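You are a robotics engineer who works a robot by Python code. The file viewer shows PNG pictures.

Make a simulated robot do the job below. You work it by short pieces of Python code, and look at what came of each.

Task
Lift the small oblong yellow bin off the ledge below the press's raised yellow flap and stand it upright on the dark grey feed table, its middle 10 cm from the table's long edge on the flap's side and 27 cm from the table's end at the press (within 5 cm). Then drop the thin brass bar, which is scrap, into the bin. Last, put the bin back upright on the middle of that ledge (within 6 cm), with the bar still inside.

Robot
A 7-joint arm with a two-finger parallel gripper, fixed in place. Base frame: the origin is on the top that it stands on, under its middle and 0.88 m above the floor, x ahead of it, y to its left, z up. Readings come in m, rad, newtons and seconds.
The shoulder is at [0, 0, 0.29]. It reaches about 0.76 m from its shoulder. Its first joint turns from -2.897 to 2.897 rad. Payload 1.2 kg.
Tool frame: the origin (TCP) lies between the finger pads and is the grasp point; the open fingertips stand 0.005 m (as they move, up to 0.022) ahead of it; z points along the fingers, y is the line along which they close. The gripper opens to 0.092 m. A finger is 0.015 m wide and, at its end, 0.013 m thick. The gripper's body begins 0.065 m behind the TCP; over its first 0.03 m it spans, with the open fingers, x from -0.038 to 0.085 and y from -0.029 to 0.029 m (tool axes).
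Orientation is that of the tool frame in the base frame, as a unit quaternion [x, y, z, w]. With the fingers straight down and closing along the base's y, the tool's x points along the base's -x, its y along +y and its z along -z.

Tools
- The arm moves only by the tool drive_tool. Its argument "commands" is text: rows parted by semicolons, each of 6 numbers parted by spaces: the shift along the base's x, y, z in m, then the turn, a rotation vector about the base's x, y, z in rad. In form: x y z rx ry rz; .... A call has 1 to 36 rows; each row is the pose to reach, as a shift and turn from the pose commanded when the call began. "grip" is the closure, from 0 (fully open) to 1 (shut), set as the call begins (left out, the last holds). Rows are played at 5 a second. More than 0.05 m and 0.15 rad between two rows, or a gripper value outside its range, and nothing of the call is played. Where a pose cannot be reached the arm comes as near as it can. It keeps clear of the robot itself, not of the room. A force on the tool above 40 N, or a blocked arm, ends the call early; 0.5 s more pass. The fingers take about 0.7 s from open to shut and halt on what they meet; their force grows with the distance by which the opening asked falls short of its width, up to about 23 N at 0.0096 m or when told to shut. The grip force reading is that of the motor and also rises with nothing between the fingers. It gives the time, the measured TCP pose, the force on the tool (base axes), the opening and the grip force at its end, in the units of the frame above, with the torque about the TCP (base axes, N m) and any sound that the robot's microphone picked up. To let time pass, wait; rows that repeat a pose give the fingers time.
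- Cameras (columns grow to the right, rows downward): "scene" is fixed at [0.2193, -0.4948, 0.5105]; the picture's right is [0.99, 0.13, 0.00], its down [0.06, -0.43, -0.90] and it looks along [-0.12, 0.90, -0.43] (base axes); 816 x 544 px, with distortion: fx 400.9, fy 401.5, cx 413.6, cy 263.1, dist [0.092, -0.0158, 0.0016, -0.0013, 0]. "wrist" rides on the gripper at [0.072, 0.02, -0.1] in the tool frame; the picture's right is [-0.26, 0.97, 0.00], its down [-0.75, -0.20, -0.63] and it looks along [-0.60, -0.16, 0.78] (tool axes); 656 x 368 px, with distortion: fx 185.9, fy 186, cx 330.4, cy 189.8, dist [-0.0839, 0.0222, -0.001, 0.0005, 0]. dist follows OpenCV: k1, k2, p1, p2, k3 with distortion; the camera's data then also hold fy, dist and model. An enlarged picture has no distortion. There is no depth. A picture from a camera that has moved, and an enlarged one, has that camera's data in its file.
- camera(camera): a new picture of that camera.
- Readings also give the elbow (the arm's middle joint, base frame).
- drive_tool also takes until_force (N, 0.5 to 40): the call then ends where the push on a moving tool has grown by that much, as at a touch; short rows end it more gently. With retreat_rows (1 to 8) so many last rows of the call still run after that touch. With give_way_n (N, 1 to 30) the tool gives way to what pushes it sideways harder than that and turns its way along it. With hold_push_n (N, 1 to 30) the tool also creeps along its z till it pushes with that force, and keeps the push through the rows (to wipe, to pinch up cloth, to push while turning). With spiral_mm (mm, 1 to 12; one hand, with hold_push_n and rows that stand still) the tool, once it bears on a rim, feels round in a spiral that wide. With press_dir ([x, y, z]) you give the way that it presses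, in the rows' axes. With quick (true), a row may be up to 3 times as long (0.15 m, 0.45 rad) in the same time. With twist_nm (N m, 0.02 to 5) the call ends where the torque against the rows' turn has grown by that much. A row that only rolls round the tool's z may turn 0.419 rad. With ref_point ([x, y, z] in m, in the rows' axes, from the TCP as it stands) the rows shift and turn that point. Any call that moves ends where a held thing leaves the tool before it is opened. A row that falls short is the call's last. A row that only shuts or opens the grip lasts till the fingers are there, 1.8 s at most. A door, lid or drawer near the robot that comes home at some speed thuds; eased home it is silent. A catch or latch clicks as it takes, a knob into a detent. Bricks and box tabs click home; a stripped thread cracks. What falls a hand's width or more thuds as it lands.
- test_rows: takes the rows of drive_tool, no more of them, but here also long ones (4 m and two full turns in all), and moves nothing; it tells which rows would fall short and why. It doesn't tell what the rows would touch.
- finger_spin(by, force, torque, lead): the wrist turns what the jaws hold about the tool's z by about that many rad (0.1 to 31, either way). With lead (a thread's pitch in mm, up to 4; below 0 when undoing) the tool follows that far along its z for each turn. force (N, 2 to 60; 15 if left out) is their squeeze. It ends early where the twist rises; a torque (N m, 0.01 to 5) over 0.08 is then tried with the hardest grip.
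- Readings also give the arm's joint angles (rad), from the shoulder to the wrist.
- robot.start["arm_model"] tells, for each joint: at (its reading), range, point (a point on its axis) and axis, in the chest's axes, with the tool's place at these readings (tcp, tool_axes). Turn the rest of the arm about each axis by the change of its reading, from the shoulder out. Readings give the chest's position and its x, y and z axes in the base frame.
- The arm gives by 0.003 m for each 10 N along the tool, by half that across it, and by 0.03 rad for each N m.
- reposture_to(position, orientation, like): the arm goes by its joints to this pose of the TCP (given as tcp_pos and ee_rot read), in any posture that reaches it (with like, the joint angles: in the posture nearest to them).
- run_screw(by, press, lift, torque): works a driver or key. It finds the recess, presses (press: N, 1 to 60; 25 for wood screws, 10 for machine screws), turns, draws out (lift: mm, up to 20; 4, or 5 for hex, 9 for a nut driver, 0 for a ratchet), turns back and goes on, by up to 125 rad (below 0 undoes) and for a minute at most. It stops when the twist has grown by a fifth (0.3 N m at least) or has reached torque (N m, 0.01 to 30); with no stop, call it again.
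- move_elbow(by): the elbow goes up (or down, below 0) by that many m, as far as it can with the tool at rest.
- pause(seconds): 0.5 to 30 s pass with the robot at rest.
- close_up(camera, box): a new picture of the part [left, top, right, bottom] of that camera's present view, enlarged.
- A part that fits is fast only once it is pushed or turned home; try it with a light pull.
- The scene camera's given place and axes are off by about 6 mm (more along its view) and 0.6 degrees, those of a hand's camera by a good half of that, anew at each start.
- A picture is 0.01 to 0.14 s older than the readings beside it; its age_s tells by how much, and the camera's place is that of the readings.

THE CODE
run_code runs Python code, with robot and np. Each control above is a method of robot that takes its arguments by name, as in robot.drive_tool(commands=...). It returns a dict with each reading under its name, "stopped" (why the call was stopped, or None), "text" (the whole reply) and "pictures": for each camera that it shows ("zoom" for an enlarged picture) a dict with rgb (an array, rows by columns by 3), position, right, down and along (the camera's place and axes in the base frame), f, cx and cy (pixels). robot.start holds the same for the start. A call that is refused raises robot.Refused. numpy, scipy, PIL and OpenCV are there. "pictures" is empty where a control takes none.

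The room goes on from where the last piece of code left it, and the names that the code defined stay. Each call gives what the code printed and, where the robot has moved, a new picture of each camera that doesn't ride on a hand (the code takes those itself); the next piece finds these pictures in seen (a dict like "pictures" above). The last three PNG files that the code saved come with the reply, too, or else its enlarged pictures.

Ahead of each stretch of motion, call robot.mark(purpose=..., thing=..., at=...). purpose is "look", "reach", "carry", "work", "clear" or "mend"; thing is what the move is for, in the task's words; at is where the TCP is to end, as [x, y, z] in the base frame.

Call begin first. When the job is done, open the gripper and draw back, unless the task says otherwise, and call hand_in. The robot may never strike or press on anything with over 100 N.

Request:
begin()

```text
The code runs in /workdir/runs/start0.
clock: 0.0
tcp_pos: [0.3843, -0.0426, 0.2865]
ee_rot: [0.0, 1.0, 0.0, 0.0]
contact_force: [0.3, 0.9, 0.0]
ft_torque: [-0.01, 0.0, 0.0]
finger_gap: 0.092
gripper_force: 0.1
joint angles: [0.005, 0.34, -0.164, 1.609, -0.148, 1.192, -0.021]
elbow: [0.1262, -0.0032, 0.5553]
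chest position: [-0.0005, 0.0002, 0.2902]
chest axes: [[1.0, 0.0, 0.0], [0.0, 1.0, 0.0], [0.0, 0.0, 1.0]]
at 0 s; pictures: scene
```

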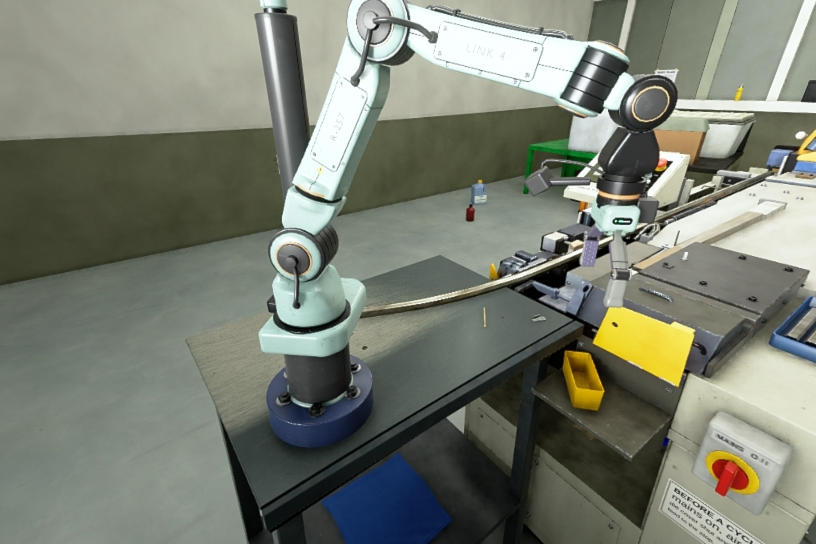

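```python
print(robot.start.keys())
print(robot.start['arm_model'])
p=robot.start['pictures']['scene']
print({k:v for k,v in p.items() if k!='rgb'})
from PIL import Image
r=robot.close_up(camera='scene',box=[500,270,740,480])
print(r['text'])
z=r['pictures']['zoom']; print({k:v for k,v in z.items() if k!='rgb'}, z['rgb'].shape)
Image.fromarray(z['rgb']).save('z1.png')
r=robot.close_up(camera='scene',box=[400,230,620,390])
z2=r['pictures']['zoom'];Image.fromarray(z2['rgb']).save('z2.png')
r=robot.camera(camera='wrist')
w0=r['pictures']['wrist'];print({k:v for k,v in w0.items() if k!='rgb'});Image.fromarray(w0['rgb']).save('w0.png')
```

```text
dict_keys(['stopped', 'text', 'clock', 'tcp_pos', 'ee_rot', 'contact_force', 'ft_torque', 'finger_gap', 'gripper_force', 'joint angles', 'elbow', 'chest position', 'chest axes', 'pictures', 'arm_model'])
{'at': [0.00471, 0.34069, -0.16441, 1.60867, -0.1487, 1.19258, -0.02147], 'range': [[-2.86234, 2.86234], [-1.46608, 2.05949], [-2.56563, 2.56563], [0.03491, 2.56563], [-1.46608, 1.46608], [-2.00713, 2.00713], [-3.00197, 3.00197]], 'point': [[0.0, 0.0, -0.1], [0.0, 0.0, 0.0], [0.0291, -0.0001, 0.082], [0.1248, -0.0055, 0.2635], [0.3336, -0.042, 0.2125], [0.3838, -0.0431, 0.1926], [0.3838, -0.0431, 0.1226]], 'axis': [[0.0, 0.0, -1.0], [0.0047, 1.0, 0.0], [0.3341, -0.0016, 0.9425], [0.1589, 0.9858, -0.0547], [-0.3691, 0.0079, -0.9294], [0.0215, 0.9998, 0.0], [0.0001, 0.0, -1.0]], 'slides': [False, False, False, False, False, False, False], 'tcp': [0.3838, -0.0431, -0.0034], 'tool_axes': [[-1.0, 0.0001, -0.0001], [0.0001, 1.0, 0.0], [0.0001, 0.0, -1.0]]}
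{'position': array([ 0.2193, -0.4948,  0.5105]), 'right': array([0.9915, 0.13  , 0.    ]), 'down': array([ 0.0558, -0.4257, -0.9031]), 'along': array([-0.1174,  0.8955, -0.4293]), 'f': 400.9, 'cx': 413.6, 'cy': 263.1, 'fy': 401.5, 'dist': array([ 0.092 , -0.0158,  0.0016, -0.0013,  0.    ]), 'model': 'radial', 'age_s': 0.093}
2.66 times; it has an f, cx and cy of its own
{'position': array([ 0.2193, -0.4948,  0.5105]), 'right': array([0.9915, 0.13  , 0.    ]), 'down': array([ 0.0558, -0.4257, -0.9031]), 'along': array([-0.1174,  0.8955, -0.4293]), 'f': 1064.5, 'cx': -117.6, 'cy': -16.6, 'age_s': 0.093} (542, 816, 3)
{'position': array([ 0.3119, -0.0238,  0.3879]), 'right': array([2.624e-01, 9.650e-01, 4.000e-04]), 'down': array([ 0.7534, -0.2052,  0.6247]), 'along': array([ 0.6029, -0.1637, -0.7809]), 'f': 185.9, 'cx': 330.4, 'cy': 189.8, 'fy': 186.0, 'dist': array([-0.0839,  0.0222, -0.001 ,  0.0005,  0.    ]), 'model': 'radial', 'age_s': 0.109}
at 0 s; pictures: z1.png, z2.png, w0.png
```

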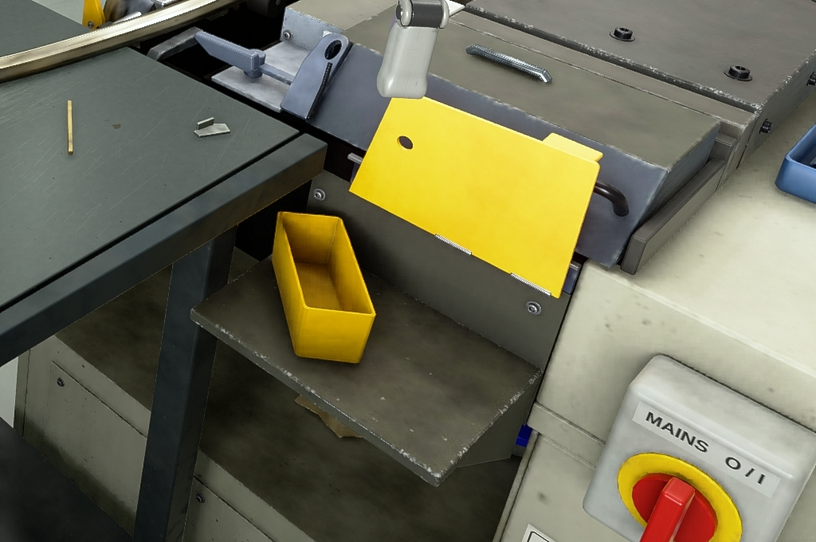

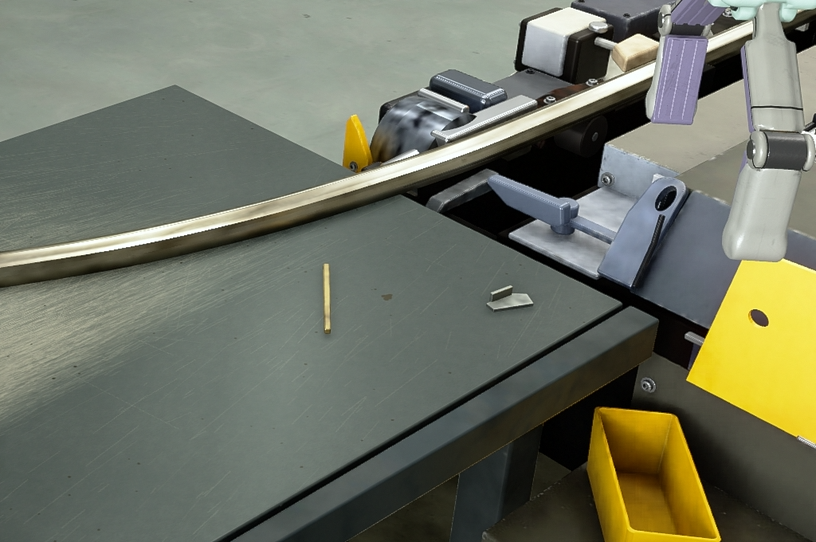

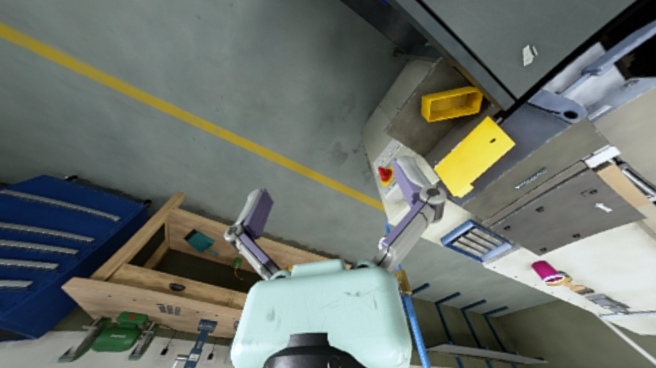

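```python
import cv2
def zoom(cam,box,name):
    r=robot.close_up(camera=cam,box=box); z=r['pictures']['zoom']; Image.fromarray(z['rgb']).save(name); print(name,z['rgb'].shape,z['f'],z['cx'],z['cy']); return z
def ray(p,u,v):
    if 'dist' in p and p.get('dist') is not None:
        K=np.array([[p['f'],0,p['cx']],[0,p.get('fy',p['f']),p['cy']],[0,0,1.]])
        x,y=cv2.undistortPointsIter(np.array([[[u,v]]],float),K,np.array(p['dist'],float),None,None,(3,100,1e-9))[0,0]
    else:
        x,y=(u-p['cx'])/p['f'],(v-p['cy'])/p.get('fy',p['f'])
    d=x*np.array(p['right'])+y*np.array(p['down'])+np.array(p['along'])
    return np.array(p['position'],float),d/np.linalg.norm(d)
def onz(p,u,v,z=0):
    o,d=ray(p,u,v); return o+d*(z-o[2])/d[2]
def tri(*obs):
    A=np.zeros((3,3));b=np.zeros(3);rs=[ray(*o) for o in obs]
    for o,d in rs:
        M=np.eye(3)-np.outer(d,d);A+=M;b+=M@o
    X=np.linalg.solve(A,b)
    return X,[float(np.linalg.norm(np.cross(X-o,d))) for o,d in rs]
def proj(p,X):
    X=np.atleast_2d(X)-p['position'];c=np.stack([X@p['right'],X@p['down'],X@p['along']],1)
    K=np.array([[p['f'],0,p['cx']],[0,p.get('fy',p['f']),p['cy']],[0,0,1.]])
    return cv2.projectPoints(c,np.zeros(3),np.zeros(3),K,np.array(p.get('dist',np.zeros(5)),float))[0][:,0]
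np.set_printoptions(precision=4,suppress=True)
z1=z
wa=zoom('wrist',[380,40,560,190],'wa.png')
sb=zoom('scene',[520,330,660,425],'sb.png')
wb=zoom('wrist',[400,0,656,140],'wb.png')
```

```text
wa.png (373, 656, 3) 429.5 -17.0 371.6
sb.png (542, 816, 3) 2316.5 -584.3 -372.7
wb.png (373, 656, 3) 452.6 -166.6 496.0
at 0 s; pictures: wa.png, sb.png, wb.png
```

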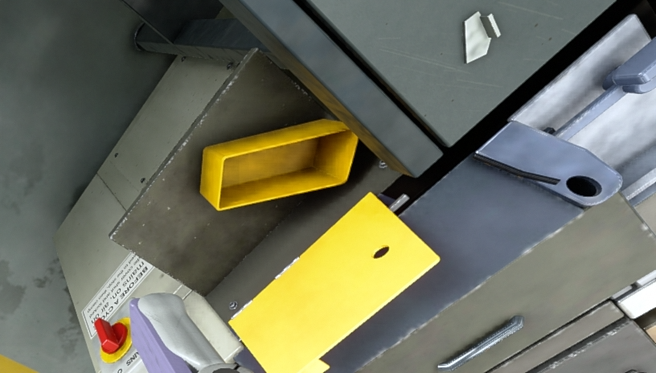

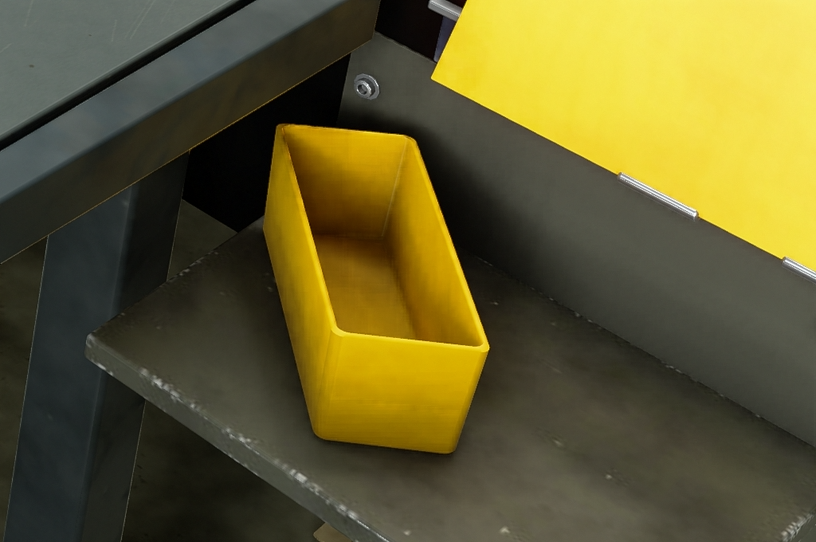

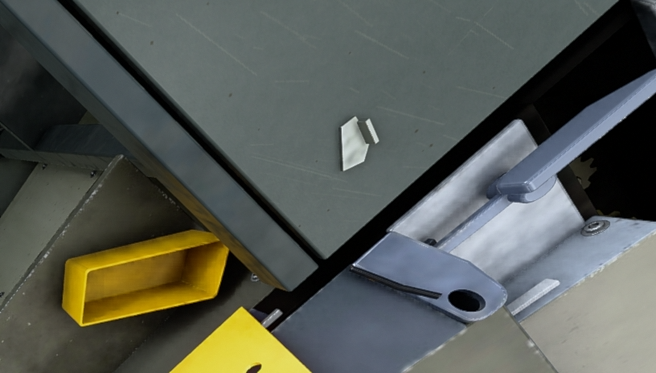

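```python
P={}
def T(n,*o):
    X,e=tri(*o);P[n]=X;print(n,X,np.round(e,4))
T('B',(sb,413,136),(wa,347,183))
T('C',(sb,490,350),(wa,217,211))
T('D',(sb,333,336),(wa,221,156))
T("D'",(sb,315,439),(wa,203,148))
T("C'",(sb,456,454),(wa,200,193))
T('L1',(z1,191,311),(wa,256,48))
T('L2',(z1,437,478),(wa,110,237))
T('L3',(z1,541,371),(wa,205,295))
T('tc',(z2,623,305),(wa,449,147))
T('rc',(z2,658,320),(wa,415,177))
T('f1',(z1,349,190),(wa,370,192))
T('f2',(z1,558,297),(wa,229,322))
T('fhole',(z1,405,142),(wa,381,252))
T('scr',(z1,319,195),(wa,383,164))
T('scr2',(z1,533,308),(wa,234,306))
T('metal',(z2,533,304),(wb,343,170))
S=robot.start['pictures']['scene']
for n,a in dict(tc=(z2,623,305),te=(z2,220,540),far=(z2,176,85),c3=(S,186,339),c4=(S,260,507),bar1=(z2,326,264),bar2=(z2,327.5,333),rc=(z2,658,320),tcw=(wa,449,147)).items(): print(n,onz(*a))
```

```text
B [ 0.5199  0.2956 -0.0662] [0.0044 0.0044]
C [ 0.5141  0.171  -0.0634] [0.0039 0.0039]
D [ 0.4615  0.1724 -0.0653] [0.0035 0.0035]
D' [ 0.4649  0.1756 -0.1163] [0.0041 0.0041]
C' [ 0.5125  0.1739 -0.1153] [0.0033 0.0033]
L1 [ 0.3907  0.2232 -0.1227] [0.0037 0.0037]
L2 [ 0.5377  0.0723 -0.1172] [0.0037 0.0037]
L3 [ 0.6497  0.1855 -0.1161] [0.003 0.003]
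tc [ 0.4808  0.323  -0.0008] [0.0041 0.0041]
rc [0.4968 0.2993 0.0047] [0.004 0.004]
f1 [ 0.5233  0.3011 -0.0411] [0.0041 0.0041]
f2 [ 0.6411  0.1817 -0.0391] [0.0034 0.0034]
fhole [0.5438 0.2673 0.033 ] [0.0039 0.0039]
scr [ 0.5086  0.324  -0.0648] [0.0049 0.0049]
scr2 [ 0.637   0.1974 -0.0639] [0.0045 0.0045]
metal [ 0.4202  0.3137 -0.    ] [0.0038 0.0038]
tc [0.4758 0.3198 0.    ]
te [0.2175 0.0625 0.    ]
far [0.1536 0.6391 0.    ]
c3 [-0.3413  0.146   0.    ]
c4 [-0.0206 -0.1739  0.    ]
bar1 [0.28   0.3464 0.    ]
bar2 [0.2786 0.261  0.    ]
rc [0.4947 0.3043 0.    ]
tcw [0.4848 0.3233 0.    ]
at 0 s; pictures: none, as the robot has not moved
```

```python
g=zoom('scene',[500,120,720,320],'g.png')
bz=zoom('scene',[440,285,576,345],'bz.png')
wg=zoom('wrist',[200,130,480,330],'wg.png')
```

```text
g.png (542, 816, 3) 1099.8 -112.3 387.0
bz.png (542, 816, 3) 2442.7 -160.6 -42.6
wg.png (373, 656, 3) 322.9 309.7 109.2
at 0 s; pictures: g.png, bz.png, wg.png
```

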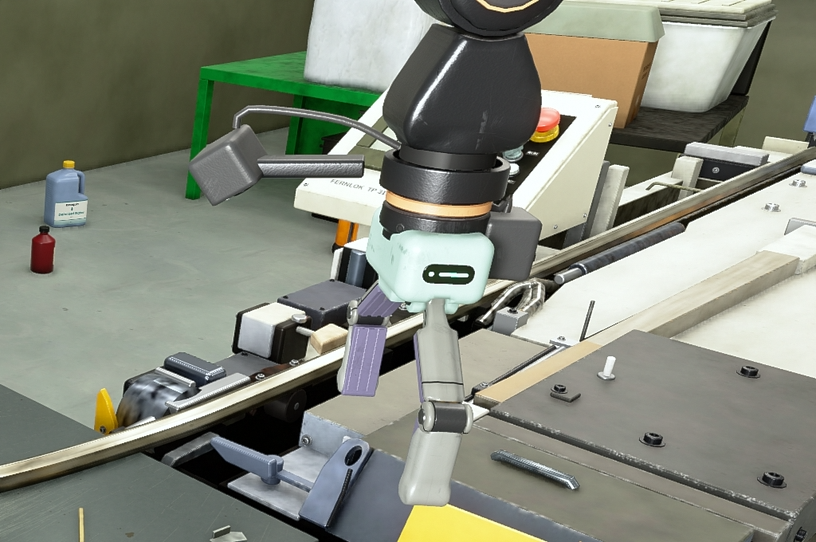

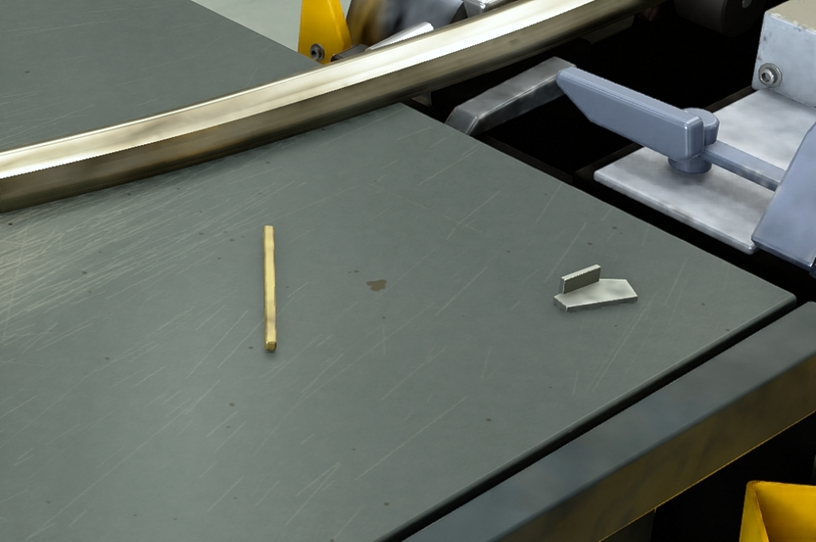

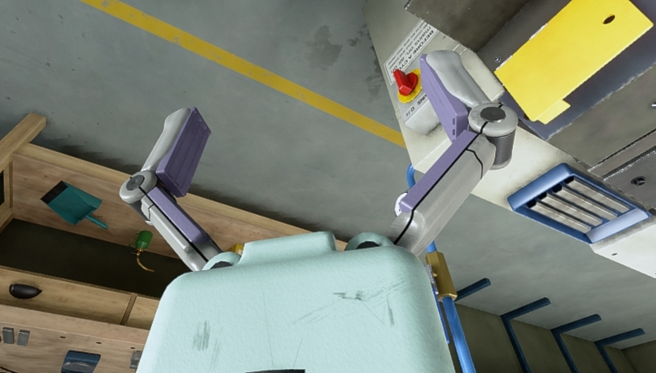

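```python
from scipy.spatial.transform import Rotation as R
tcp0=np.array(robot.start['tcp_pos']);R0=R.from_quat(robot.start['ee_rot'])
def onplane(p,u,v,pt,n):
    o,d=ray(p,u,v);n=np.array(n,float);return o+d*((np.array(pt)-o)@n)/(d@n)
def tool(X):return R0.inv().apply(X-tcp0)
for n,(u,v) in dict(tipL=(195,107),tipL2=(210,132),knL=(133,184),knLo=(120,193),padL0=(157,172),tipR=(421,55),knR=(492,115),knRo=(517,120),baseR=(395,245),baseL=(203,265)).items():
    xx=-0.0075 if n=='tipL2' else 0.0075
    print(n,tool(onplane(wg,u,v,tcp0+R0.apply([xx,0,0]),[1,0,0])))
for t in [(0.0075,0.046,0.005),(-0.0075,0.046,0.005),(0.0075,-0.046,0.005),(-0.0075,-0.059,0.005),(0.0075,-0.059,0.005),(0.072,0.02,-0.1)]:
    print(t,proj(g,tcp0+R0.apply(t)),proj(wg,tcp0+R0.apply(t)))
th=np.linspace(0,2*np.pi,100)
bb=zoom('scene',[230,330,420,460],'bb.png')
im=bb['rgb'].copy()
for rr in (0.085,0.09):
    for q in proj(bb,np.c_[rr*np.cos(th),rr*np.sin(th),0*th]): cv2.circle(im,tuple(np.round(q).astype(int)),1,(255,0,0),-1)
Image.fromarray(im).save('bb.png')
g2=zoom('scene',[545,220,681,310],'g2.png')
im=g2['rgb'].copy()
for t in [(0.0075,0.046,0.005),(-0.0075,0.046,0.005),(0.0075,-0.046,0.005),(-0.0075,-0.059,0.005),(0.0075,-0.059,0.005)]:
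    q=proj(g2,tcp0+R0.apply(t))[0];print(q);cv2.circle(im,tuple(np.round(q).astype(int)),2,(255,0,0),-1)
Image.fromarray(im).save('g2.png')
```

```text
tipL [ 0.0075 -0.0462 -0.0004]
tipL2 [-0.0075 -0.0474  0.001 ]
knL [ 0.0075 -0.0569 -0.0362]
knLo [ 0.0075 -0.0602 -0.039 ]
padL0 [ 0.0075 -0.0497 -0.0329]
tipR [ 0.0075  0.0421 -0.    ]
knR [ 0.0075  0.0508 -0.0361]
knRo [ 0.0075  0.0554 -0.0395]
baseR [ 0.0075  0.0191 -0.0674]
baseL [ 0.0075 -0.0241 -0.066 ]
(0.0075, 0.046, 0.005) [[349.6687 394.3493]] [[428.2483  45.7135]]
(-0.0075, 0.046, 0.005) [[382.4241 396.1301]] [[429.8164  79.018 ]]
(0.0075, -0.046, 0.005) [[405.8178 492.8194]] [[198.9787  98.8062]]
(-0.0075, -0.059, 0.005) [[455.6638 512.4051]] [[188.2637 130.9362]]
(0.0075, -0.059, 0.005) [[415.4791 509.7626]] [[170.7082 105.3529]]
(0.072, 0.02, -0.1) [[250.8453 188.7733]] [[ 667.904  -123.3205]]
bb.png (542, 816, 3) 1709.7 777.2 -278.2
g2.png (542, 816, 3) 2441.1 -776.2 259.9
[249.1789 276.2124]
[321.8825 280.165 ]
[373.8067 494.7751]
[484.4441 538.2474]
[395.2508 532.3821]
at 0 s; pictures: bb.png, g2.png
```

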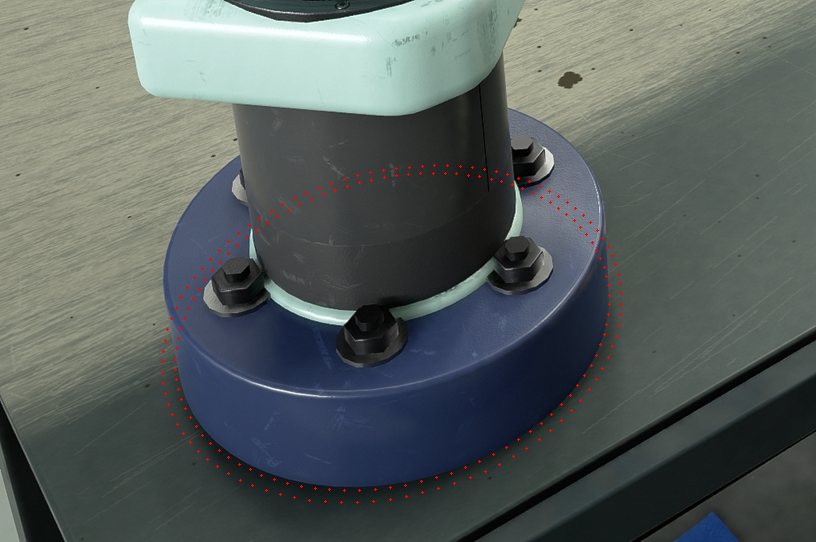

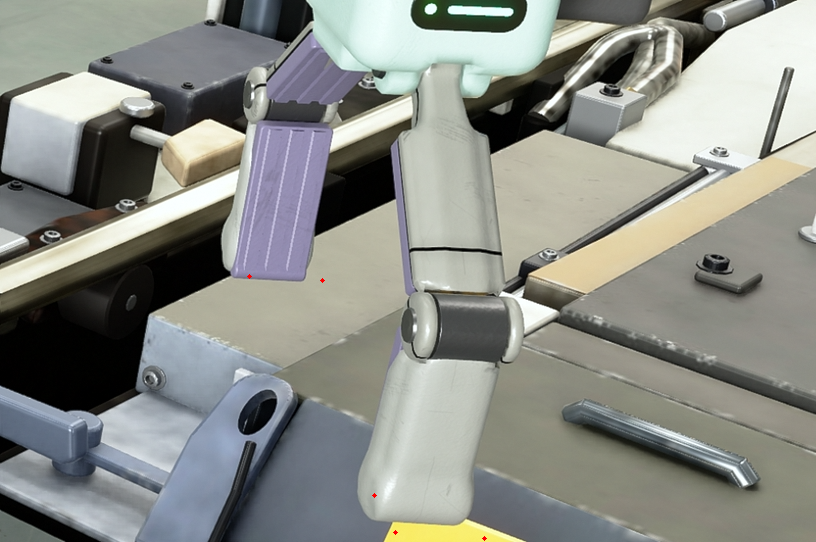

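```python
from scipy.spatial.transform import Slerp
from scipy.interpolate import PchipInterpolator
def ori(yaw,tilt):
    # yaw 0: closing along base x, camera on the -y side; tilt: fingers lean toward +y
    return R.from_euler('z',yaw,degrees=True)*R.from_euler('x',tilt,degrees=True)*R.from_euler('z',90,degrees=True)*R0
cur=dict(p=tcp0.copy(),r=R0)
def plan(wps,vmax=0.035,wmax=0.125,blend=0.03,start=None,ramp=2.5):
    s0=start or cur
    ps=[s0['p']]+[np.array(w[0],float) for w in wps]; rs=R.concatenate([s0['r']]+[w[1] for w in wps])
    seg=[max(np.linalg.norm(ps[i+1]-ps[i])/(wps[i][2] if len(wps[i])>2 else vmax),(rs[i+1]*rs[i].inv()).magnitude()/wmax,1e-3) for i in range(len(wps))]
    s=np.r_[0,np.cumsum(seg)];L=s[-1]
    ps=np.array(ps);sl=Slerp(s,rs)
    n=int(np.ceil(L+ramp)); t=np.linspace(0,n,n*50+1); rp=min(ramp,n/2)
    v=np.minimum(1,np.minimum(t,n-t)/rp); c=np.r_[0,np.cumsum((v[1:]+v[:-1])/2)];c=c/c[-1]*L
    out=[]
    for k in range(1,n+1):
        u=c[k*50];h=min(0.9,u,L-u) if blend else 0
        uu=np.clip(np.linspace(u-h,u+h,11),0,L)
        p=np.stack([np.interp(uu,s,ps[:,j]) for j in range(3)],1).mean(0)
        out.append((p,sl(uu).mean()))
    return out
def rows(path,start=None):
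    s0=start or cur
    return '; '.join(' '.join('%.5f'%x for x in np.r_[p-s0['p'],(r*s0['r'].inv()).as_rotvec()]) for p,r in path)
def show(r):
    print({k:r[k] for k in ('stopped','clock','tcp_pos','ee_rot','contact_force','ft_torque','finger_gap','gripper_force','joint angles','elbow') if k in r})
def go(path,**kw):
    r=robot.drive_tool(commands=rows(path),**kw)
    if r['stopped']: cur.update(p=np.array(r['tcp_pos']),r=R.from_quat(r['ee_rot']))
    else: cur.update(p=path[-1][0].copy(),r=path[-1][1])
    print(r['text']);return r
Rg=ori(-2,25); G=np.array([0.490,0.222,-0.080]); zt=Rg.apply([0,0,1])
pre=G-0.13*zt
path=plan([(pre,Rg)])
print(pre,len(path))
print(robot.test_rows(commands=rows(path))['text'])
full=[(pre,Rg),(G,Rg),(G+[0,-0.05,0.02],Rg),(G+[0,-0.06,0.16],Rg),(np.array([0.225,0.182,0.08]),Rg),(np.array([0.225,0.182,0.038]),Rg),(np.array([0.225,0.16,0.10]),Rg),(np.array([0.283,0.303,0.10]),ori(0,0)),(np.array([0.283,0.303,0.022]),ori(0,0)),(np.array([0.225,0.194,0.07]),ori(0,0)),(np.array([0.225,0.182,0.038]),Rg),(np.array([0.52,0.17,0.08]),ori(25,25)),(np.array([0.525,0.194,-0.08]),ori(25,25))]
print(robot.test_rows(commands=rows(full))['text'])
```

```text
[0.4881 0.1671 0.0378] 16
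every row is in reach
would fall short: row 13 (row 13: the arm is stretched; short by 0.152 m and 0.0 rad; no clear posture reaches the last pose from here; it does with the tool turned by [0.192, -0.436, -0.227] rad about the base axes)
at 0 s; pictures: scene
```

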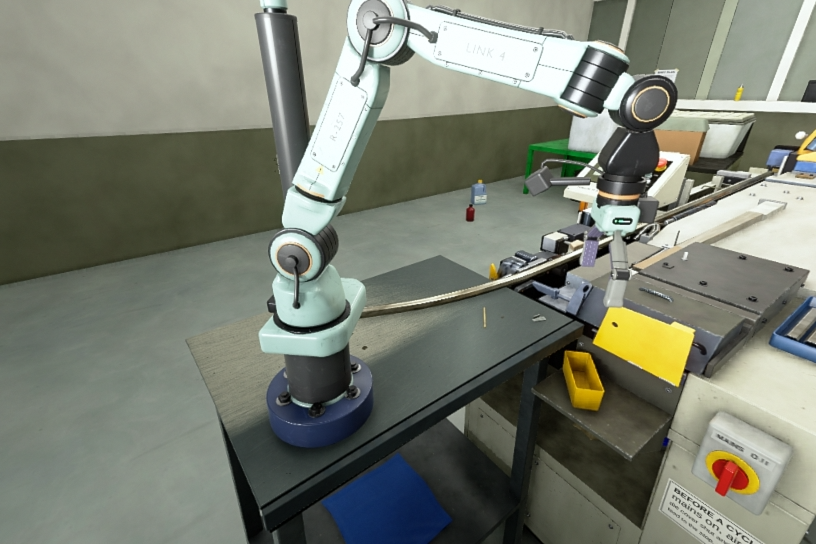

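```python
am=robot.start['arm_model']
from scipy.optimize import least_squares
def fk(q):
    Rr=R.identity();t=np.zeros(3);pts=[]
    for i in range(7):
        a=np.array(am['axis'][i]);a/=np.linalg.norm(a);p=np.array(am['point'][i])
        pts.append(Rr.apply(p)+t+[0,0,0.29])
        Ri=R.from_rotvec(a*(q[i]-am['at'][i]));ti=p-Ri.apply(p)
        t=Rr.apply(ti)+t;Rr=Rr*Ri
    return Rr.apply(am['tcp'])+t+[0,0,0.29],Rr*R0,pts
def ik(p,r,q0=None):
    q0=np.array(am['at'] if q0 is None else q0);rg=np.array(am['range'])
    def f(q):
        pp,rr,_=fk(q);return np.r_[(pp-p)*10,(rr*r.inv()).as_rotvec(),0.003*q[2],0.003*q[4]]
    s=least_squares(f,q0,bounds=(rg[:,0],rg[:,1]));return s.x,np.linalg.norm(s.fun[:3])/10
for tilt in (15,25,30):
  print('grasp',tilt,ik(G,ori(-2,tilt)))
  for yaw in (0,-5,-10):
    for c in ([0.52,0.204],[0.51,0.198],[0.503,0.2]):
        r_=ori(yaw,tilt);p_=np.r_[c,-0.078]+R.from_euler('z',yaw,degrees=True).apply([0,-0.012,0])
        q,e=ik(p_,r_)
        print(tilt,yaw,c,q,round(e,4),robot.test_rows(commands=rows([(p_-0.13*r_.apply([0,0,1]),r_),(p_,r_)]))['text'][:70])
```

```text
grasp 15 (array([-0.2689,  1.5886,  0.1673,  0.6745, -0.1191,  0.7976, -1.1878]), np.float64(1.1584051603255268e-08))
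15 0 [0.52, 0.204] [-0.2376  1.7939  0.2644  0.2138 -0.0005  1.0614 -1.3984] 0.001 every row is in reach
15 0 [0.51, 0.198] [-0.2001  1.6618  0.1895  0.5026 -0.1148  0.9252 -1.2991] 0.0 every row is in reach
15 0 [0.503, 0.2] [-0.1985  1.6079  0.1796  0.6232 -0.1188  0.8568 -1.2916] 0.0 every row is in reach
15 -5 [0.52, 0.204] [-0.2307  1.7683  0.2036  0.2706 -0.1014  1.0253 -1.2118] 0.0 every row is in reach
15 -5 [0.51, 0.198] [-0.1977  1.6151  0.1744  0.6061 -0.1176  0.8452 -1.2089] 0.0 every row is in reach
15 -5 [0.503, 0.2] [-0.1989  1.5729  0.1672  0.7019 -0.1199  0.7898 -1.2027] 0.0 every row is in reach
15 -10 [0.52, 0.204] [-0.2192  1.6713  0.1745  0.4794 -0.1121  0.8907 -1.1124] 0.0 every row is in reach
15 -10 [0.51, 0.198] [-0.1995  1.5795  0.1608  0.6855 -0.1174  0.7783 -1.1193] 0.0 every row is in reach
15 -10 [0.503, 0.2] [-0.2023  1.5439  0.1551  0.7677 -0.1188  0.73   -1.1135] 0.0 every row is in reach
grasp 25 (array([-0.1557,  1.5912,  0.2694,  0.7533, -0.211 ,  0.7064, -1.252 ]), np.float64(2.6225437967823692e-08))
25 0 [0.52, 0.204] [-0.1595  1.8229  0.4505  0.2139 -0.0018  1.0566 -1.5334] 0.0003 every row is in reach
25 0 [0.51, 0.198] [-0.0941  1.6733  0.3093  0.5567 -0.1995  0.8705 -1.3584] 0.0 every row is in reach
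25 0 [0.503, 0.2] [-0.0881  1.6263  0.2943  0.6653 -0.2053  0.8065 -1.3526] 0.0 every row is in reach
25 -5 [0.52, 0.204] [-0.1164  1.7006  0.3045  0.4918 -0.1996  0.8639 -1.2611] 0.0 every row is in reach
25 -5 [0.51, 0.198] [-0.0864  1.6154  0.2804  0.6878 -0.2084  0.7571 -1.2702] 0.0 every row is in reach
25 -5 [0.503, 0.2] [-0.0849  1.5798  0.2703  0.7718 -0.2112  0.7062 -1.267 ] 0.0 every row is in reach
25 -10 [0.52, 0.204] [-0.1091  1.6344  0.2703  0.6395 -0.2071  0.7418 -1.1705] 0.0 every row is in reach
25 -10 [0.51, 0.198] [-0.0868  1.5714  0.2561  0.7881 -0.2111  0.6602 -1.184 ] 0.0 every row is in reach
25 -10 [0.503, 0.2] [-0.0876  1.5418  0.2486  0.8593 -0.2125  0.6162 -1.1817] 0.0 every row is in reach
grasp 30 (array([-0.1009,  1.612 ,  0.3222,  0.7642, -0.257 ,  0.6846, -1.2879]), np.float64(3.751611394645196e-08))
30 0 [0.52, 0.204] [-0.1221  1.8425  0.5444  0.2139 -0.0022  1.0566 -1.6027] 0.0003 every row is in reach
30 0 [0.51, 0.198] [-0.0461  1.7028  0.3747  0.5451 -0.2384  0.8727 -1.3919] 0.0 every row is in reach
30 0 [0.503, 0.2] [-0.0367  1.6551  0.3552  0.6569 -0.2465  0.8059 -1.386 ] 0.0 every row is in reach
30 -5 [0.52, 0.204] [-0.0667  1.7159  0.3635  0.511  -0.2438  0.8397 -1.2937] 0.0 every row is in reach
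30 -5 [0.51, 0.198] [-0.0332  1.6367  0.3356  0.6967 -0.2535  0.7385 -1.3044] 0.0 every row is in reach
30 -5 [0.503, 0.2] [-0.0297  1.6019  0.3236  0.78   -0.2567  0.6873 -1.3027] 0.0 every row is in reach
30 -10 [0.52, 0.204] [-0.0561  1.6451  0.32    0.6708 -0.2555  0.7009 -1.2046] 0.0 every row is in reach
30 -10 [0.51, 0.198] [-0.0314  1.5874  0.3047  0.8099 -0.259   0.6252 -1.2213] 0.0 every row is in reach
30 -10 [0.503, 0.2] [-0.0308  1.5591  0.2962  0.8794 -0.2605  0.5814 -1.2209] 0.0 every row is in reach
at 0 s; pictures: scene
```

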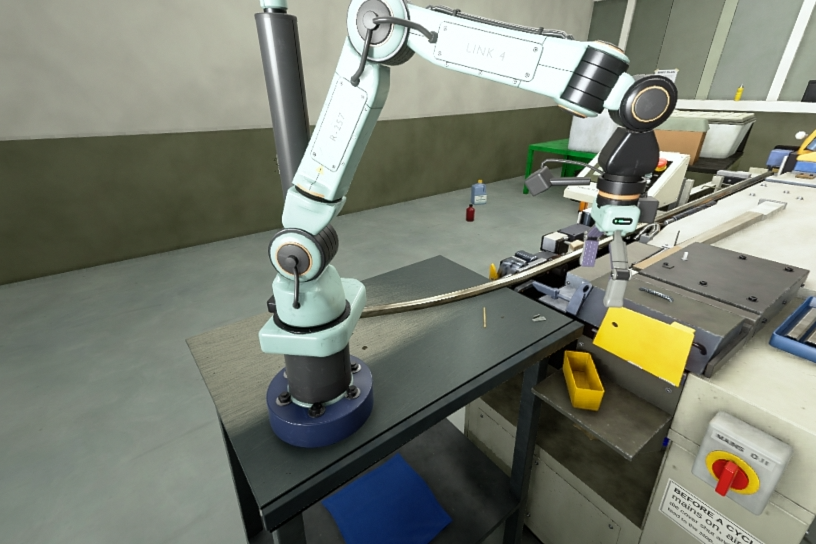

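```python
robot.mark(purpose='reach',thing='small oblong yellow bin',at=G.tolist())
r=go(path,grip=0.12)
w1=robot.camera(camera='wrist')['pictures']['wrist'];Image.fromarray(w1['rgb']).save('w1.png')
q=proj(w1,[[0.49,0.234,-0.08]])[0];print(q)
w1a=zoom('wrist',[int(q[0]-110),int(q[1]-65),int(q[0]+110),int(q[1]+65)],'w1a.png')
w1b=zoom('wrist',[int(q[0]-200),int(q[1]-120),int(q[0]+240),int(q[1]+130)],'w1b.png')
r1=r
```

```text
clock: 3.6
tcp_pos: [0.4862, 0.1672, 0.0361]
ee_rot: [-0.678, 0.702, 0.153, 0.153]
contact_force: [-0.3, 0.1, 0.2]
ft_torque: [0.03, 0.04, 0.03]
finger_gap: 0.0809
gripper_force: 0.0
joint angles: [-0.124, 1.189, -0.026, 1.129, -0.599, 0.665, -1.007]
elbow: [0.2793, 0.0345, 0.3735]
joints allow a turn about the tool's z of: [5.411, -2.618]
chest position: [-0.0005, 0.0002, 0.2902]
chest axes: [[1.0, 0.0, 0.0], [0.0, 1.0, 0.0], [0.0, 0.0, 1.0]]
[331.7725 127.1355]
w1a.png (373, 656, 3) 503.8 326.6 366.6
w1b.png (373, 656, 3) 255.6 297.6 271.0
at 4 s; pictures: scene, w1.png, w1a.png, w1b.png
```

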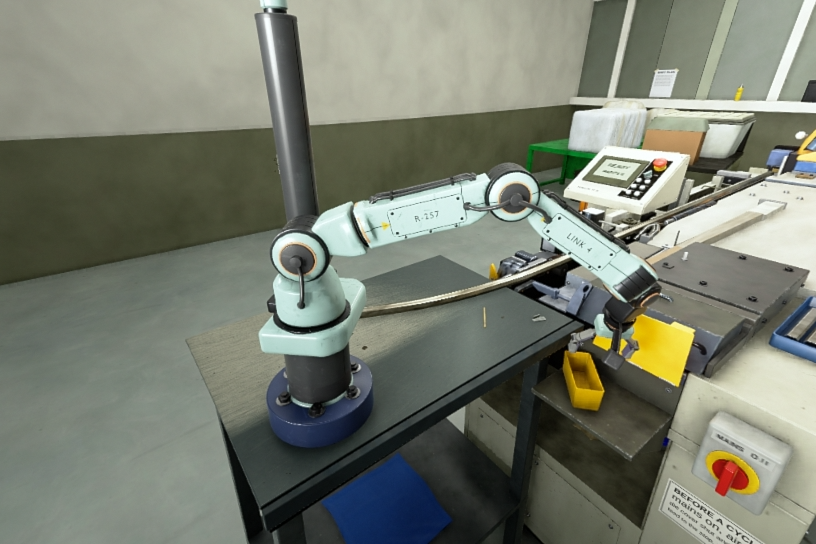

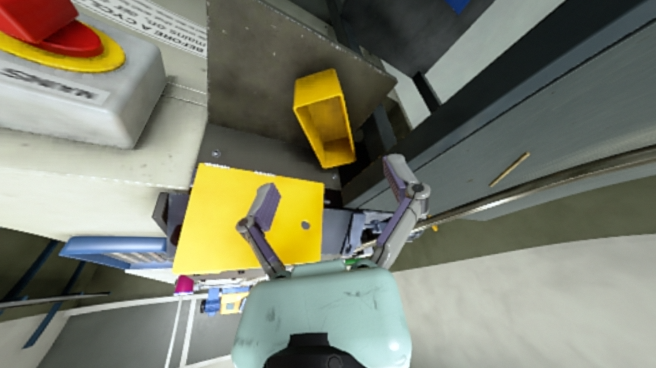

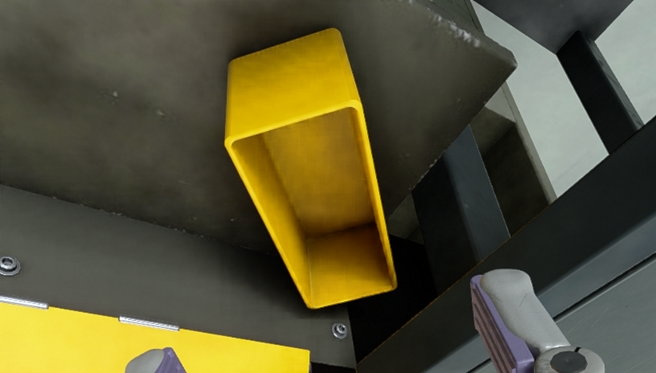

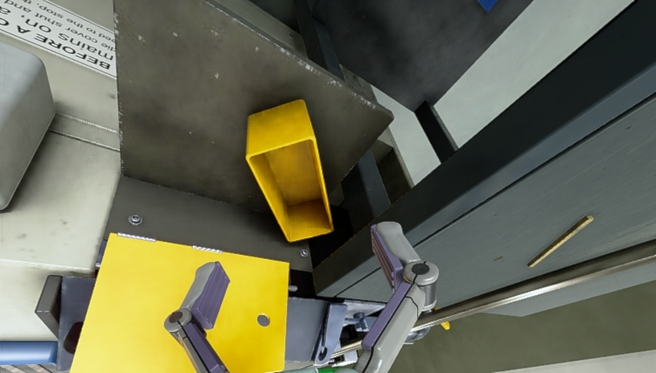

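```python
def corr(p,x):
    # x: 6 scene params, 6 wrist params, in camera axes
    isS=np.allclose(p['position'],S['position'],atol=1e-3)
    d=x[:6] if isS else x[6:12]
    M=np.stack([p['right'],p['down'],p['along']],1)
    M2=M@R.from_rotvec(d[3:]).as_matrix()
    q={k:v for k,v in p.items()};q.update(position=p['position']+M@d[:3],right=M2[:,0],down=M2[:,1],along=M2[:,2]);return q
OBS={
'A':[(sb,277,124),(w1a,398,289)],
'B':[(sb,413,136),(wa,347,183),(w1a,308,310)],
'C':[(sb,490,350),(wa,217,211),(w1a,223,141)],
'D':[(sb,333,336),(wa,221,156),(w1a,360,97)],
"D'":[(sb,315,439),(wa,203,148),(w1a,338,26)],
"C'":[(sb,456,454),(wa,200,193),(w1a,228,61)],
'L1':[(z1,191,311),(wa,256,48),(w1a,517,65)],
'L2':[(z1,437,478),(wa,110,237)],
'L3':[(z1,541,371),(wa,205,295),(w1b,121,176)],
'tc':[(z2,623,305),(wa,449,147)],
'rc':[(z2,658,320),(wa,415,177),(w1b,315,296)],
'f1':[(z1,349,190),(wa,370,192),(w1a,310,350)],
'f2':[(z1,558,297),(wa,229,322),(w1b,110,233)],
'fhole':[(z1,405,142),(wa,381,252),(w1b,263.5,320.5)],
'scr':[(sb,366,87),(wa,383,164),(w1a,339.5,331)],
'scr2':[(z1,533,308),(wa,234,306),(w1a,7,266)],
'metal':[(bz,637,297),(wb,343,170)],
'bar1':[(bz,269,227),(w1b,529.5,265.5)],
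'bar2':[(bz,271,347),(w1b,591,218.5)],
}
ZP={'tc':(0,0.001),'metal':(0.002,0.001),'bar1':(0.004,0.001),'bar2':(0.002,0.001)}
KN=[(g2,231,276,tcp0+R0.apply([0.0075,0.046,0.005])),(g2,305,280,tcp0+R0.apply([-0.0075,0.046,0.005])),
(wg,195,107,tcp0+R0.apply([0.0075,-0.046,0.004])),(wg,210,132,tcp0+R0.apply([-0.0075,-0.046,0.004])),(wg,421,55,tcp0+R0.apply([0.0075,0.046,0.004]))]
def BA():
    global X12,PT
    names=list(OBS);X0=np.array([tri(*OBS[n])[0] for n in names])
    sig=np.r_[0.004,0.004,0.007,[0.007]*3,0.0025,0.0025,0.004,[0.004]*3]
    def f(x):
        res=list(x[:12]/sig);Xs=x[12:].reshape(-1,3)
        for n,X in zip(names,Xs):
            for p,u,v in OBS[n]:
                dist=np.linalg.norm(X-p['position'])
                res+=list((proj(corr(p,x),X)[0]-[u,v])/p['f']*dist/0.001)
            if n in ZP: res.append((X[2]-ZP[n][0])/ZP[n][1])
        for p,u,v,X in KN:
            res+=list((proj(corr(p,x),X)[0]-[u,v])/p['f']*np.linalg.norm(X-p['position'])/0.001)
        return np.array(res)
    s=least_squares(f,np.r_[np.zeros(12),X0.ravel()],loss='soft_l1',x_scale=0.01)
    X12=s.x[:12];PT=dict(zip(names,s.x[12:].reshape(-1,3)))
    print(X12,'rms',np.sqrt(np.mean(s.fun**2)),np.abs(s.fun).max())
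    for n in names:print(n,PT[n])
BA()
A,B,C,D=[PT[k] for k in 'ABCD']
cen=(A+B+C+D)/4;ax=(A+B-C-D)/2;print(cen,ax,np.degrees(np.arctan2(-ax[0],ax[1])),(B+C-A-D)/2)
print('flap top',tri((corr(z1,X12),398,87),(corr(wa,X12),440,259)))
for a in [(z2,658,320),(z2,275,540),(S,262,514)]: print(onz(corr(a[0],X12),a[1],a[2],PT['rc'][2]))
```

```text
[ 0.0014  0.003  -0.0024  0.0061  0.0019 -0.0001  0.0021 -0.0021 -0.0031
  0.0018  0.0007 -0.0022] rms 0.5311369725441492 2.029291741212815
A [ 0.4672  0.2975 -0.0653]
B [ 0.5219  0.3027 -0.0698]
C [ 0.5159  0.1764 -0.0671]
D [ 0.4627  0.1774 -0.068 ]
D' [ 0.4654  0.1798 -0.1178]
C' [ 0.5135  0.1787 -0.1183]
L1 [ 0.3904  0.2263 -0.1221]
L2 [ 0.5395  0.0765 -0.1211]
L3 [ 0.6542  0.1917 -0.1205]
tc [ 0.481   0.3273 -0.0004]
rc [0.4997 0.3081 0.0003]
f1 [ 0.5258  0.3094 -0.0459]
f2 [ 0.6472  0.1901 -0.0466]
fhole [0.549  0.2787 0.0259]
scr [ 0.5099  0.3301 -0.0669]
scr2 [ 0.6421  0.2058 -0.0711]
metal [0.4195 0.3158 0.0019]
bar1 [0.2837 0.3459 0.0028]
bar2 [0.2818 0.2635 0.0024]
[ 0.4919  0.2385 -0.0676] [ 0.0053  0.1231 -0.    ] -2.4486388567961908 [ 0.054   0.0021 -0.0018]
flap top (array([0.5365, 0.2861, 0.0727]), [6.197910838882489e-05, 6.197910838898263e-05])
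[0.4995 0.3084 0.0003]
[0.249  0.0677 0.0003]
[-0.0113 -0.1817  0.0003]
at 4 s; pictures: none, as the robot has not moved
```

```python
Rg=ori(-2.4,25);G=np.array([0.493,0.228,-0.079])
robot.mark(purpose='reach',thing='small oblong yellow bin',at=G.tolist())
r=go(plan([(G,Rg)],vmax=0.02))
print((R.from_quat(r['ee_rot'])*Rg.inv()).as_rotvec())
w2=robot.camera(camera='wrist')['pictures']['wrist'];Image.fromarray(w2['rgb']).resize((1312,736),Image.LANCZOS).save('w2.png')
s2=zoom('scene',[520,310,680,430],'s2.png')
```

```text
clock: 6.1
tcp_pos: [0.4915, 0.228, -0.0808]
ee_rot: [-0.674, 0.705, 0.15, 0.158]
contact_force: [0.4, 0.5, 0.4]
ft_torque: [0.03, -0.02, -0.01]
finger_gap: 0.0809
gripper_force: 0.1
joint angles: [-0.218, 1.623, 0.061, 0.658, -0.475, 0.684, -0.979]
elbow: [0.2796, 0.0636, 0.2456]
joints allow a turn about the tool's z of: [5.236, -2.443]
chest position: [-0.0005, 0.0002, 0.2902]
chest axes: [[1.0, 0.0, 0.0], [0.0, 1.0, 0.0], [0.0, 0.0, 1.0]]
[ 0.0031 -0.0016 -0.0034]
s2.png (542, 816, 3) 1840.4 -422.8 -206.7
at 6 s; pictures: scene, w2.png, s2.png
```

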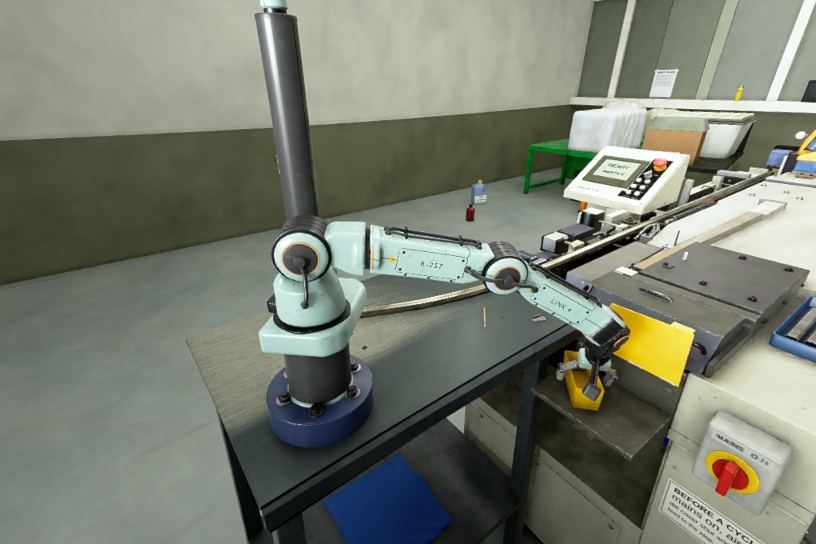

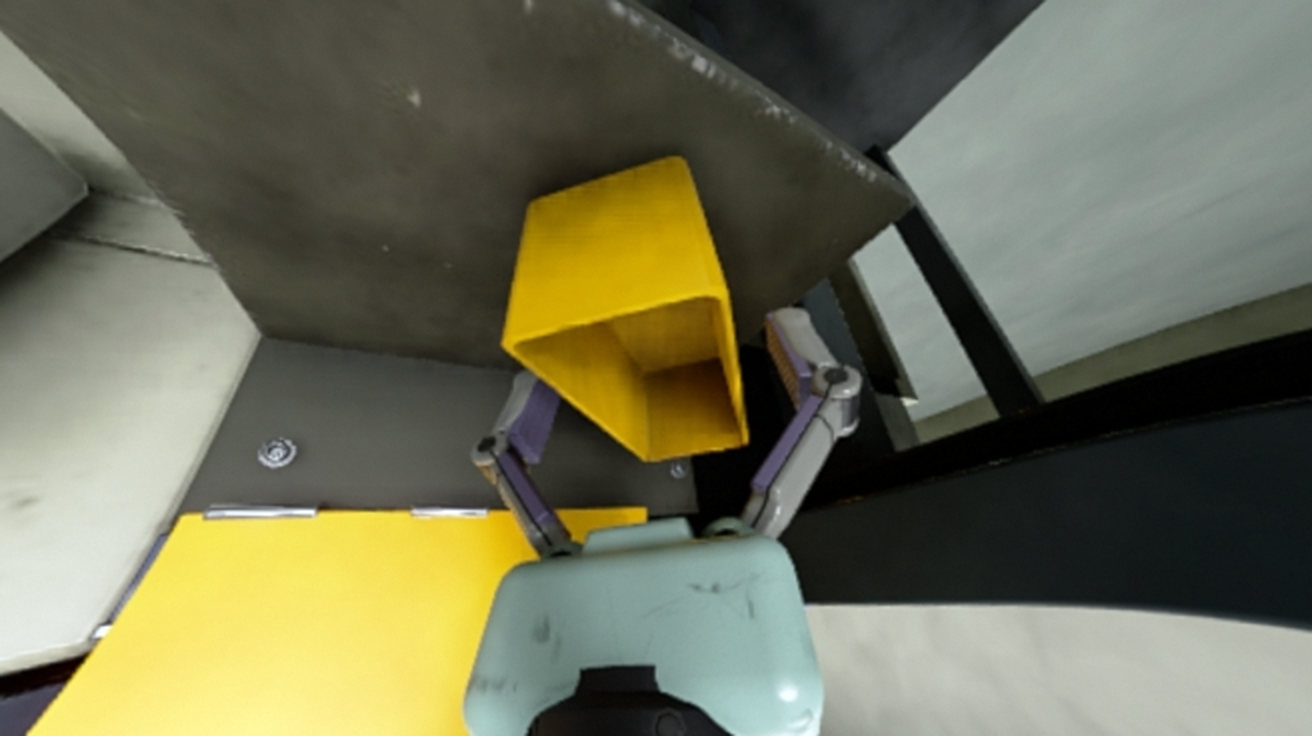

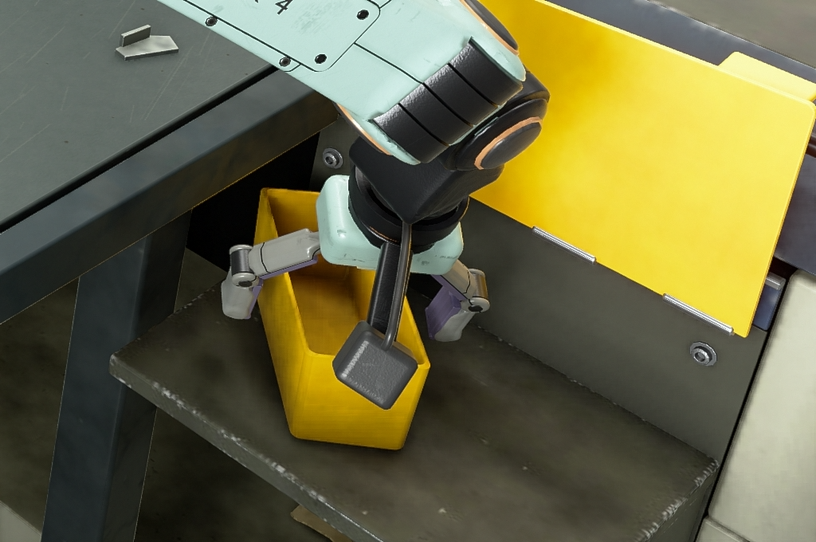

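```python
r=go([(cur['p'],cur['r'])],grip=0.51)
rg=r
w3=robot.camera(camera='wrist')['pictures']['wrist'];Image.fromarray(w3['rgb']).resize((1312,736),Image.LANCZOS).save('w3.png')
# table frame
tc=PT['tc'];te=onz(corr(z2,X12),220,540);tf=onz(corr(z2,X12),176,85)
u=(tc-te);u[2]=0;u/=np.linalg.norm(u);v=np.array([-u[1],u[0],0]);print(tc,te,tf,u,(tf-tc)/np.linalg.norm(tf-tc))
print('rail offset',(PT['rc']-tc)@v)
for d in (0.1,0.09,0.075):print(d,tc-0.27*u+d*v)
for a in [(z2,400,195),(z2,200,248),(z2,0,286)]: print('strip',onz(corr(a[0],X12),a[1],a[2]))
```

```text
clock: 6.8
tcp_pos: [0.4922, 0.2268, -0.0785]
ee_rot: [-0.675, 0.705, 0.15, 0.159]
contact_force: [0.9, 0.9, 1.6]
mean force: [0.26, 0.17, 0.67]
ft_torque: [0.0, -0.03, 0.0]
finger_gap: 0.0527
gripper_force: 16.3
joint angles: [-0.218, 1.623, 0.063, 0.658, -0.475, 0.684, -0.979]
elbow: [0.2796, 0.0636, 0.2456]
joints allow a turn about the tool's z of: [5.236, -2.443]
chest position: [-0.0005, 0.0002, 0.2902]
chest axes: [[1.0, 0.0, 0.0], [0.0, 1.0, 0.0], [0.0, 0.0, 1.0]]
[ 0.481   0.3273 -0.0004] [0.2203 0.0643 0.    ] [0.1567 0.6511 0.    ] [0.7041 0.7101 0.    ] [-0.7076  0.7066  0.0009]
rail offset -0.02676654635029622
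0.1 [ 0.2199  0.206  -0.0004]
0.09 [ 0.227   0.1989 -0.0004]
0.075 [ 0.2376  0.1884 -0.0004]
strip [0.3437 0.4632 0.    ]
strip [0.194  0.3627 0.    ]
strip [0.0599 0.2936 0.    ]
at 7 s; pictures: scene, w3.png
```

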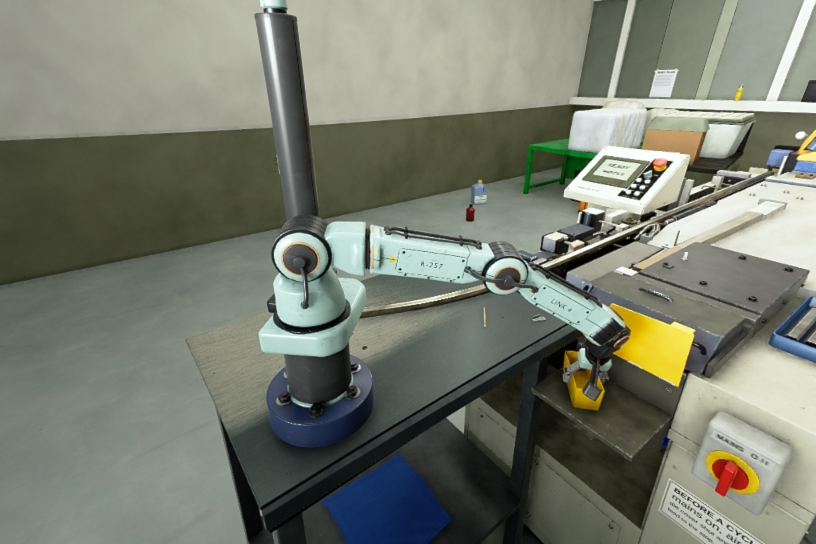

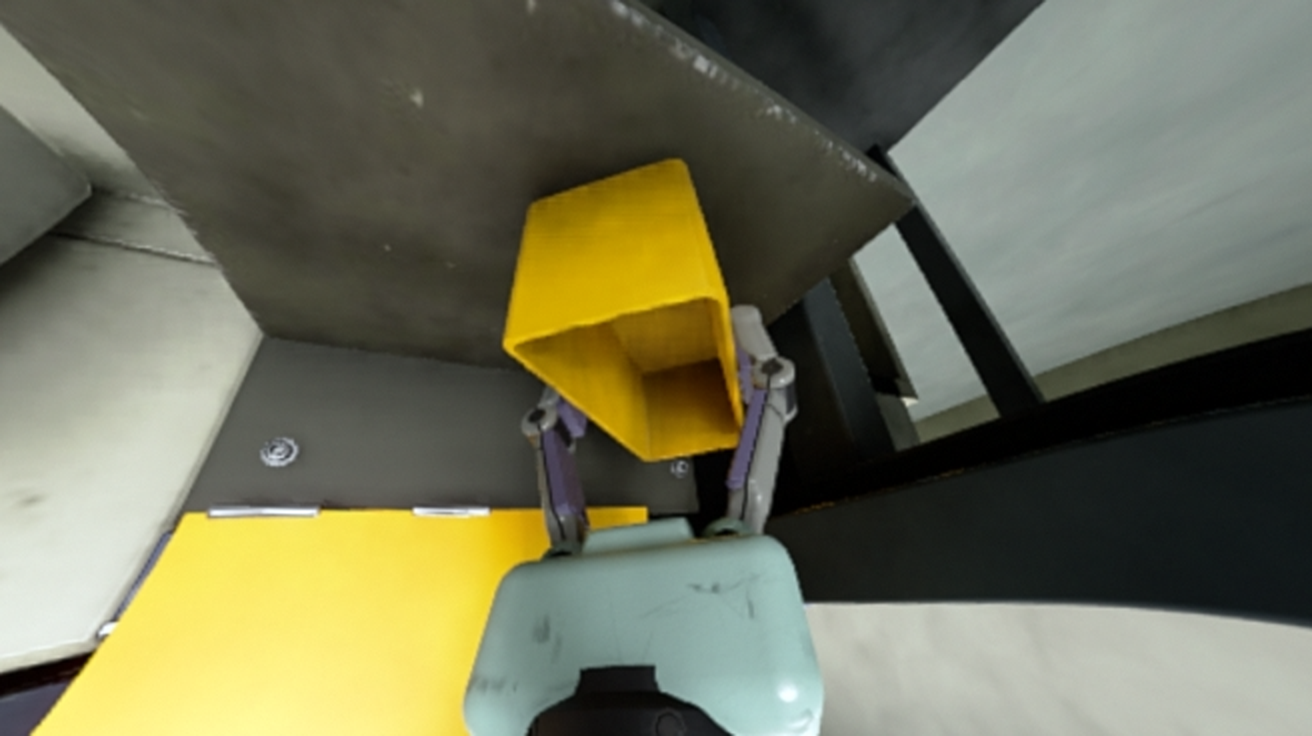

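```python
off=np.array([0.4922,0.2268,0])-np.array([0.492,0.2385,0])
tgt=tc-0.27*u+0.092*v;tgt[2]=0
Pl=tgt+off+[0,0,0.0415]
wps=[(G+[0,-0.010,0.008],Rg,0.012),(G+[0.002,-0.055,0.020],Rg,0.018),(G+[0.002,-0.064,0.175],Rg,0.028),(Pl+[0.0,0,0.052],Rg,0.033),(Pl+[0,0,0.010],Rg,0.016)]
path=plan(wps);print(len(path),Pl)
t=robot.test_rows(commands=rows(path))['text'];print(t)
assert 'every row' in t
robot.mark(purpose='carry',thing='small oblong yellow bin',at=Pl.tolist())
r=go(path)
print((R.from_quat(r['ee_rot'])*Rg.inv()).as_rotvec())
w4=robot.camera(camera='wrist')['pictures']['wrist'];Image.fromarray(w4['rgb']).resize((1312,736),Image.LANCZOS).save('w4.png')
s4=zoom('scene',[380,270,540,390],'s4.png')
```

```text
23 [0.2258 0.1886 0.0415]
every row is in reach
clock: 11.8
tcp_pos: [0.2256, 0.1872, 0.0502]
ee_rot: [-0.675, 0.705, 0.15, 0.158]
contact_force: [-0.1, 0.1, -0.6]
ft_torque: [-0.01, -0.02, 0.0]
finger_gap: 0.0527
gripper_force: 13.7
joint angles: [-0.391, 0.695, -0.049, 2.428, -0.44, -0.15, -1.201]
elbow: [0.1931, 0.0761, 0.4918]
joints allow a turn about the tool's z of: [4.189, -1.745]
chest position: [-0.0005, 0.0002, 0.2902]
chest axes: [[1.0, 0.0, 0.0], [0.0, 1.0, 0.0], [0.0, 0.0, 1.0]]
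[ 0.0028 -0.0019 -0.002 ]
s4.png (542, 816, 3) 1832.9 197.9 -31.1
at 12 s; pictures: scene, w4.png, s4.png
```

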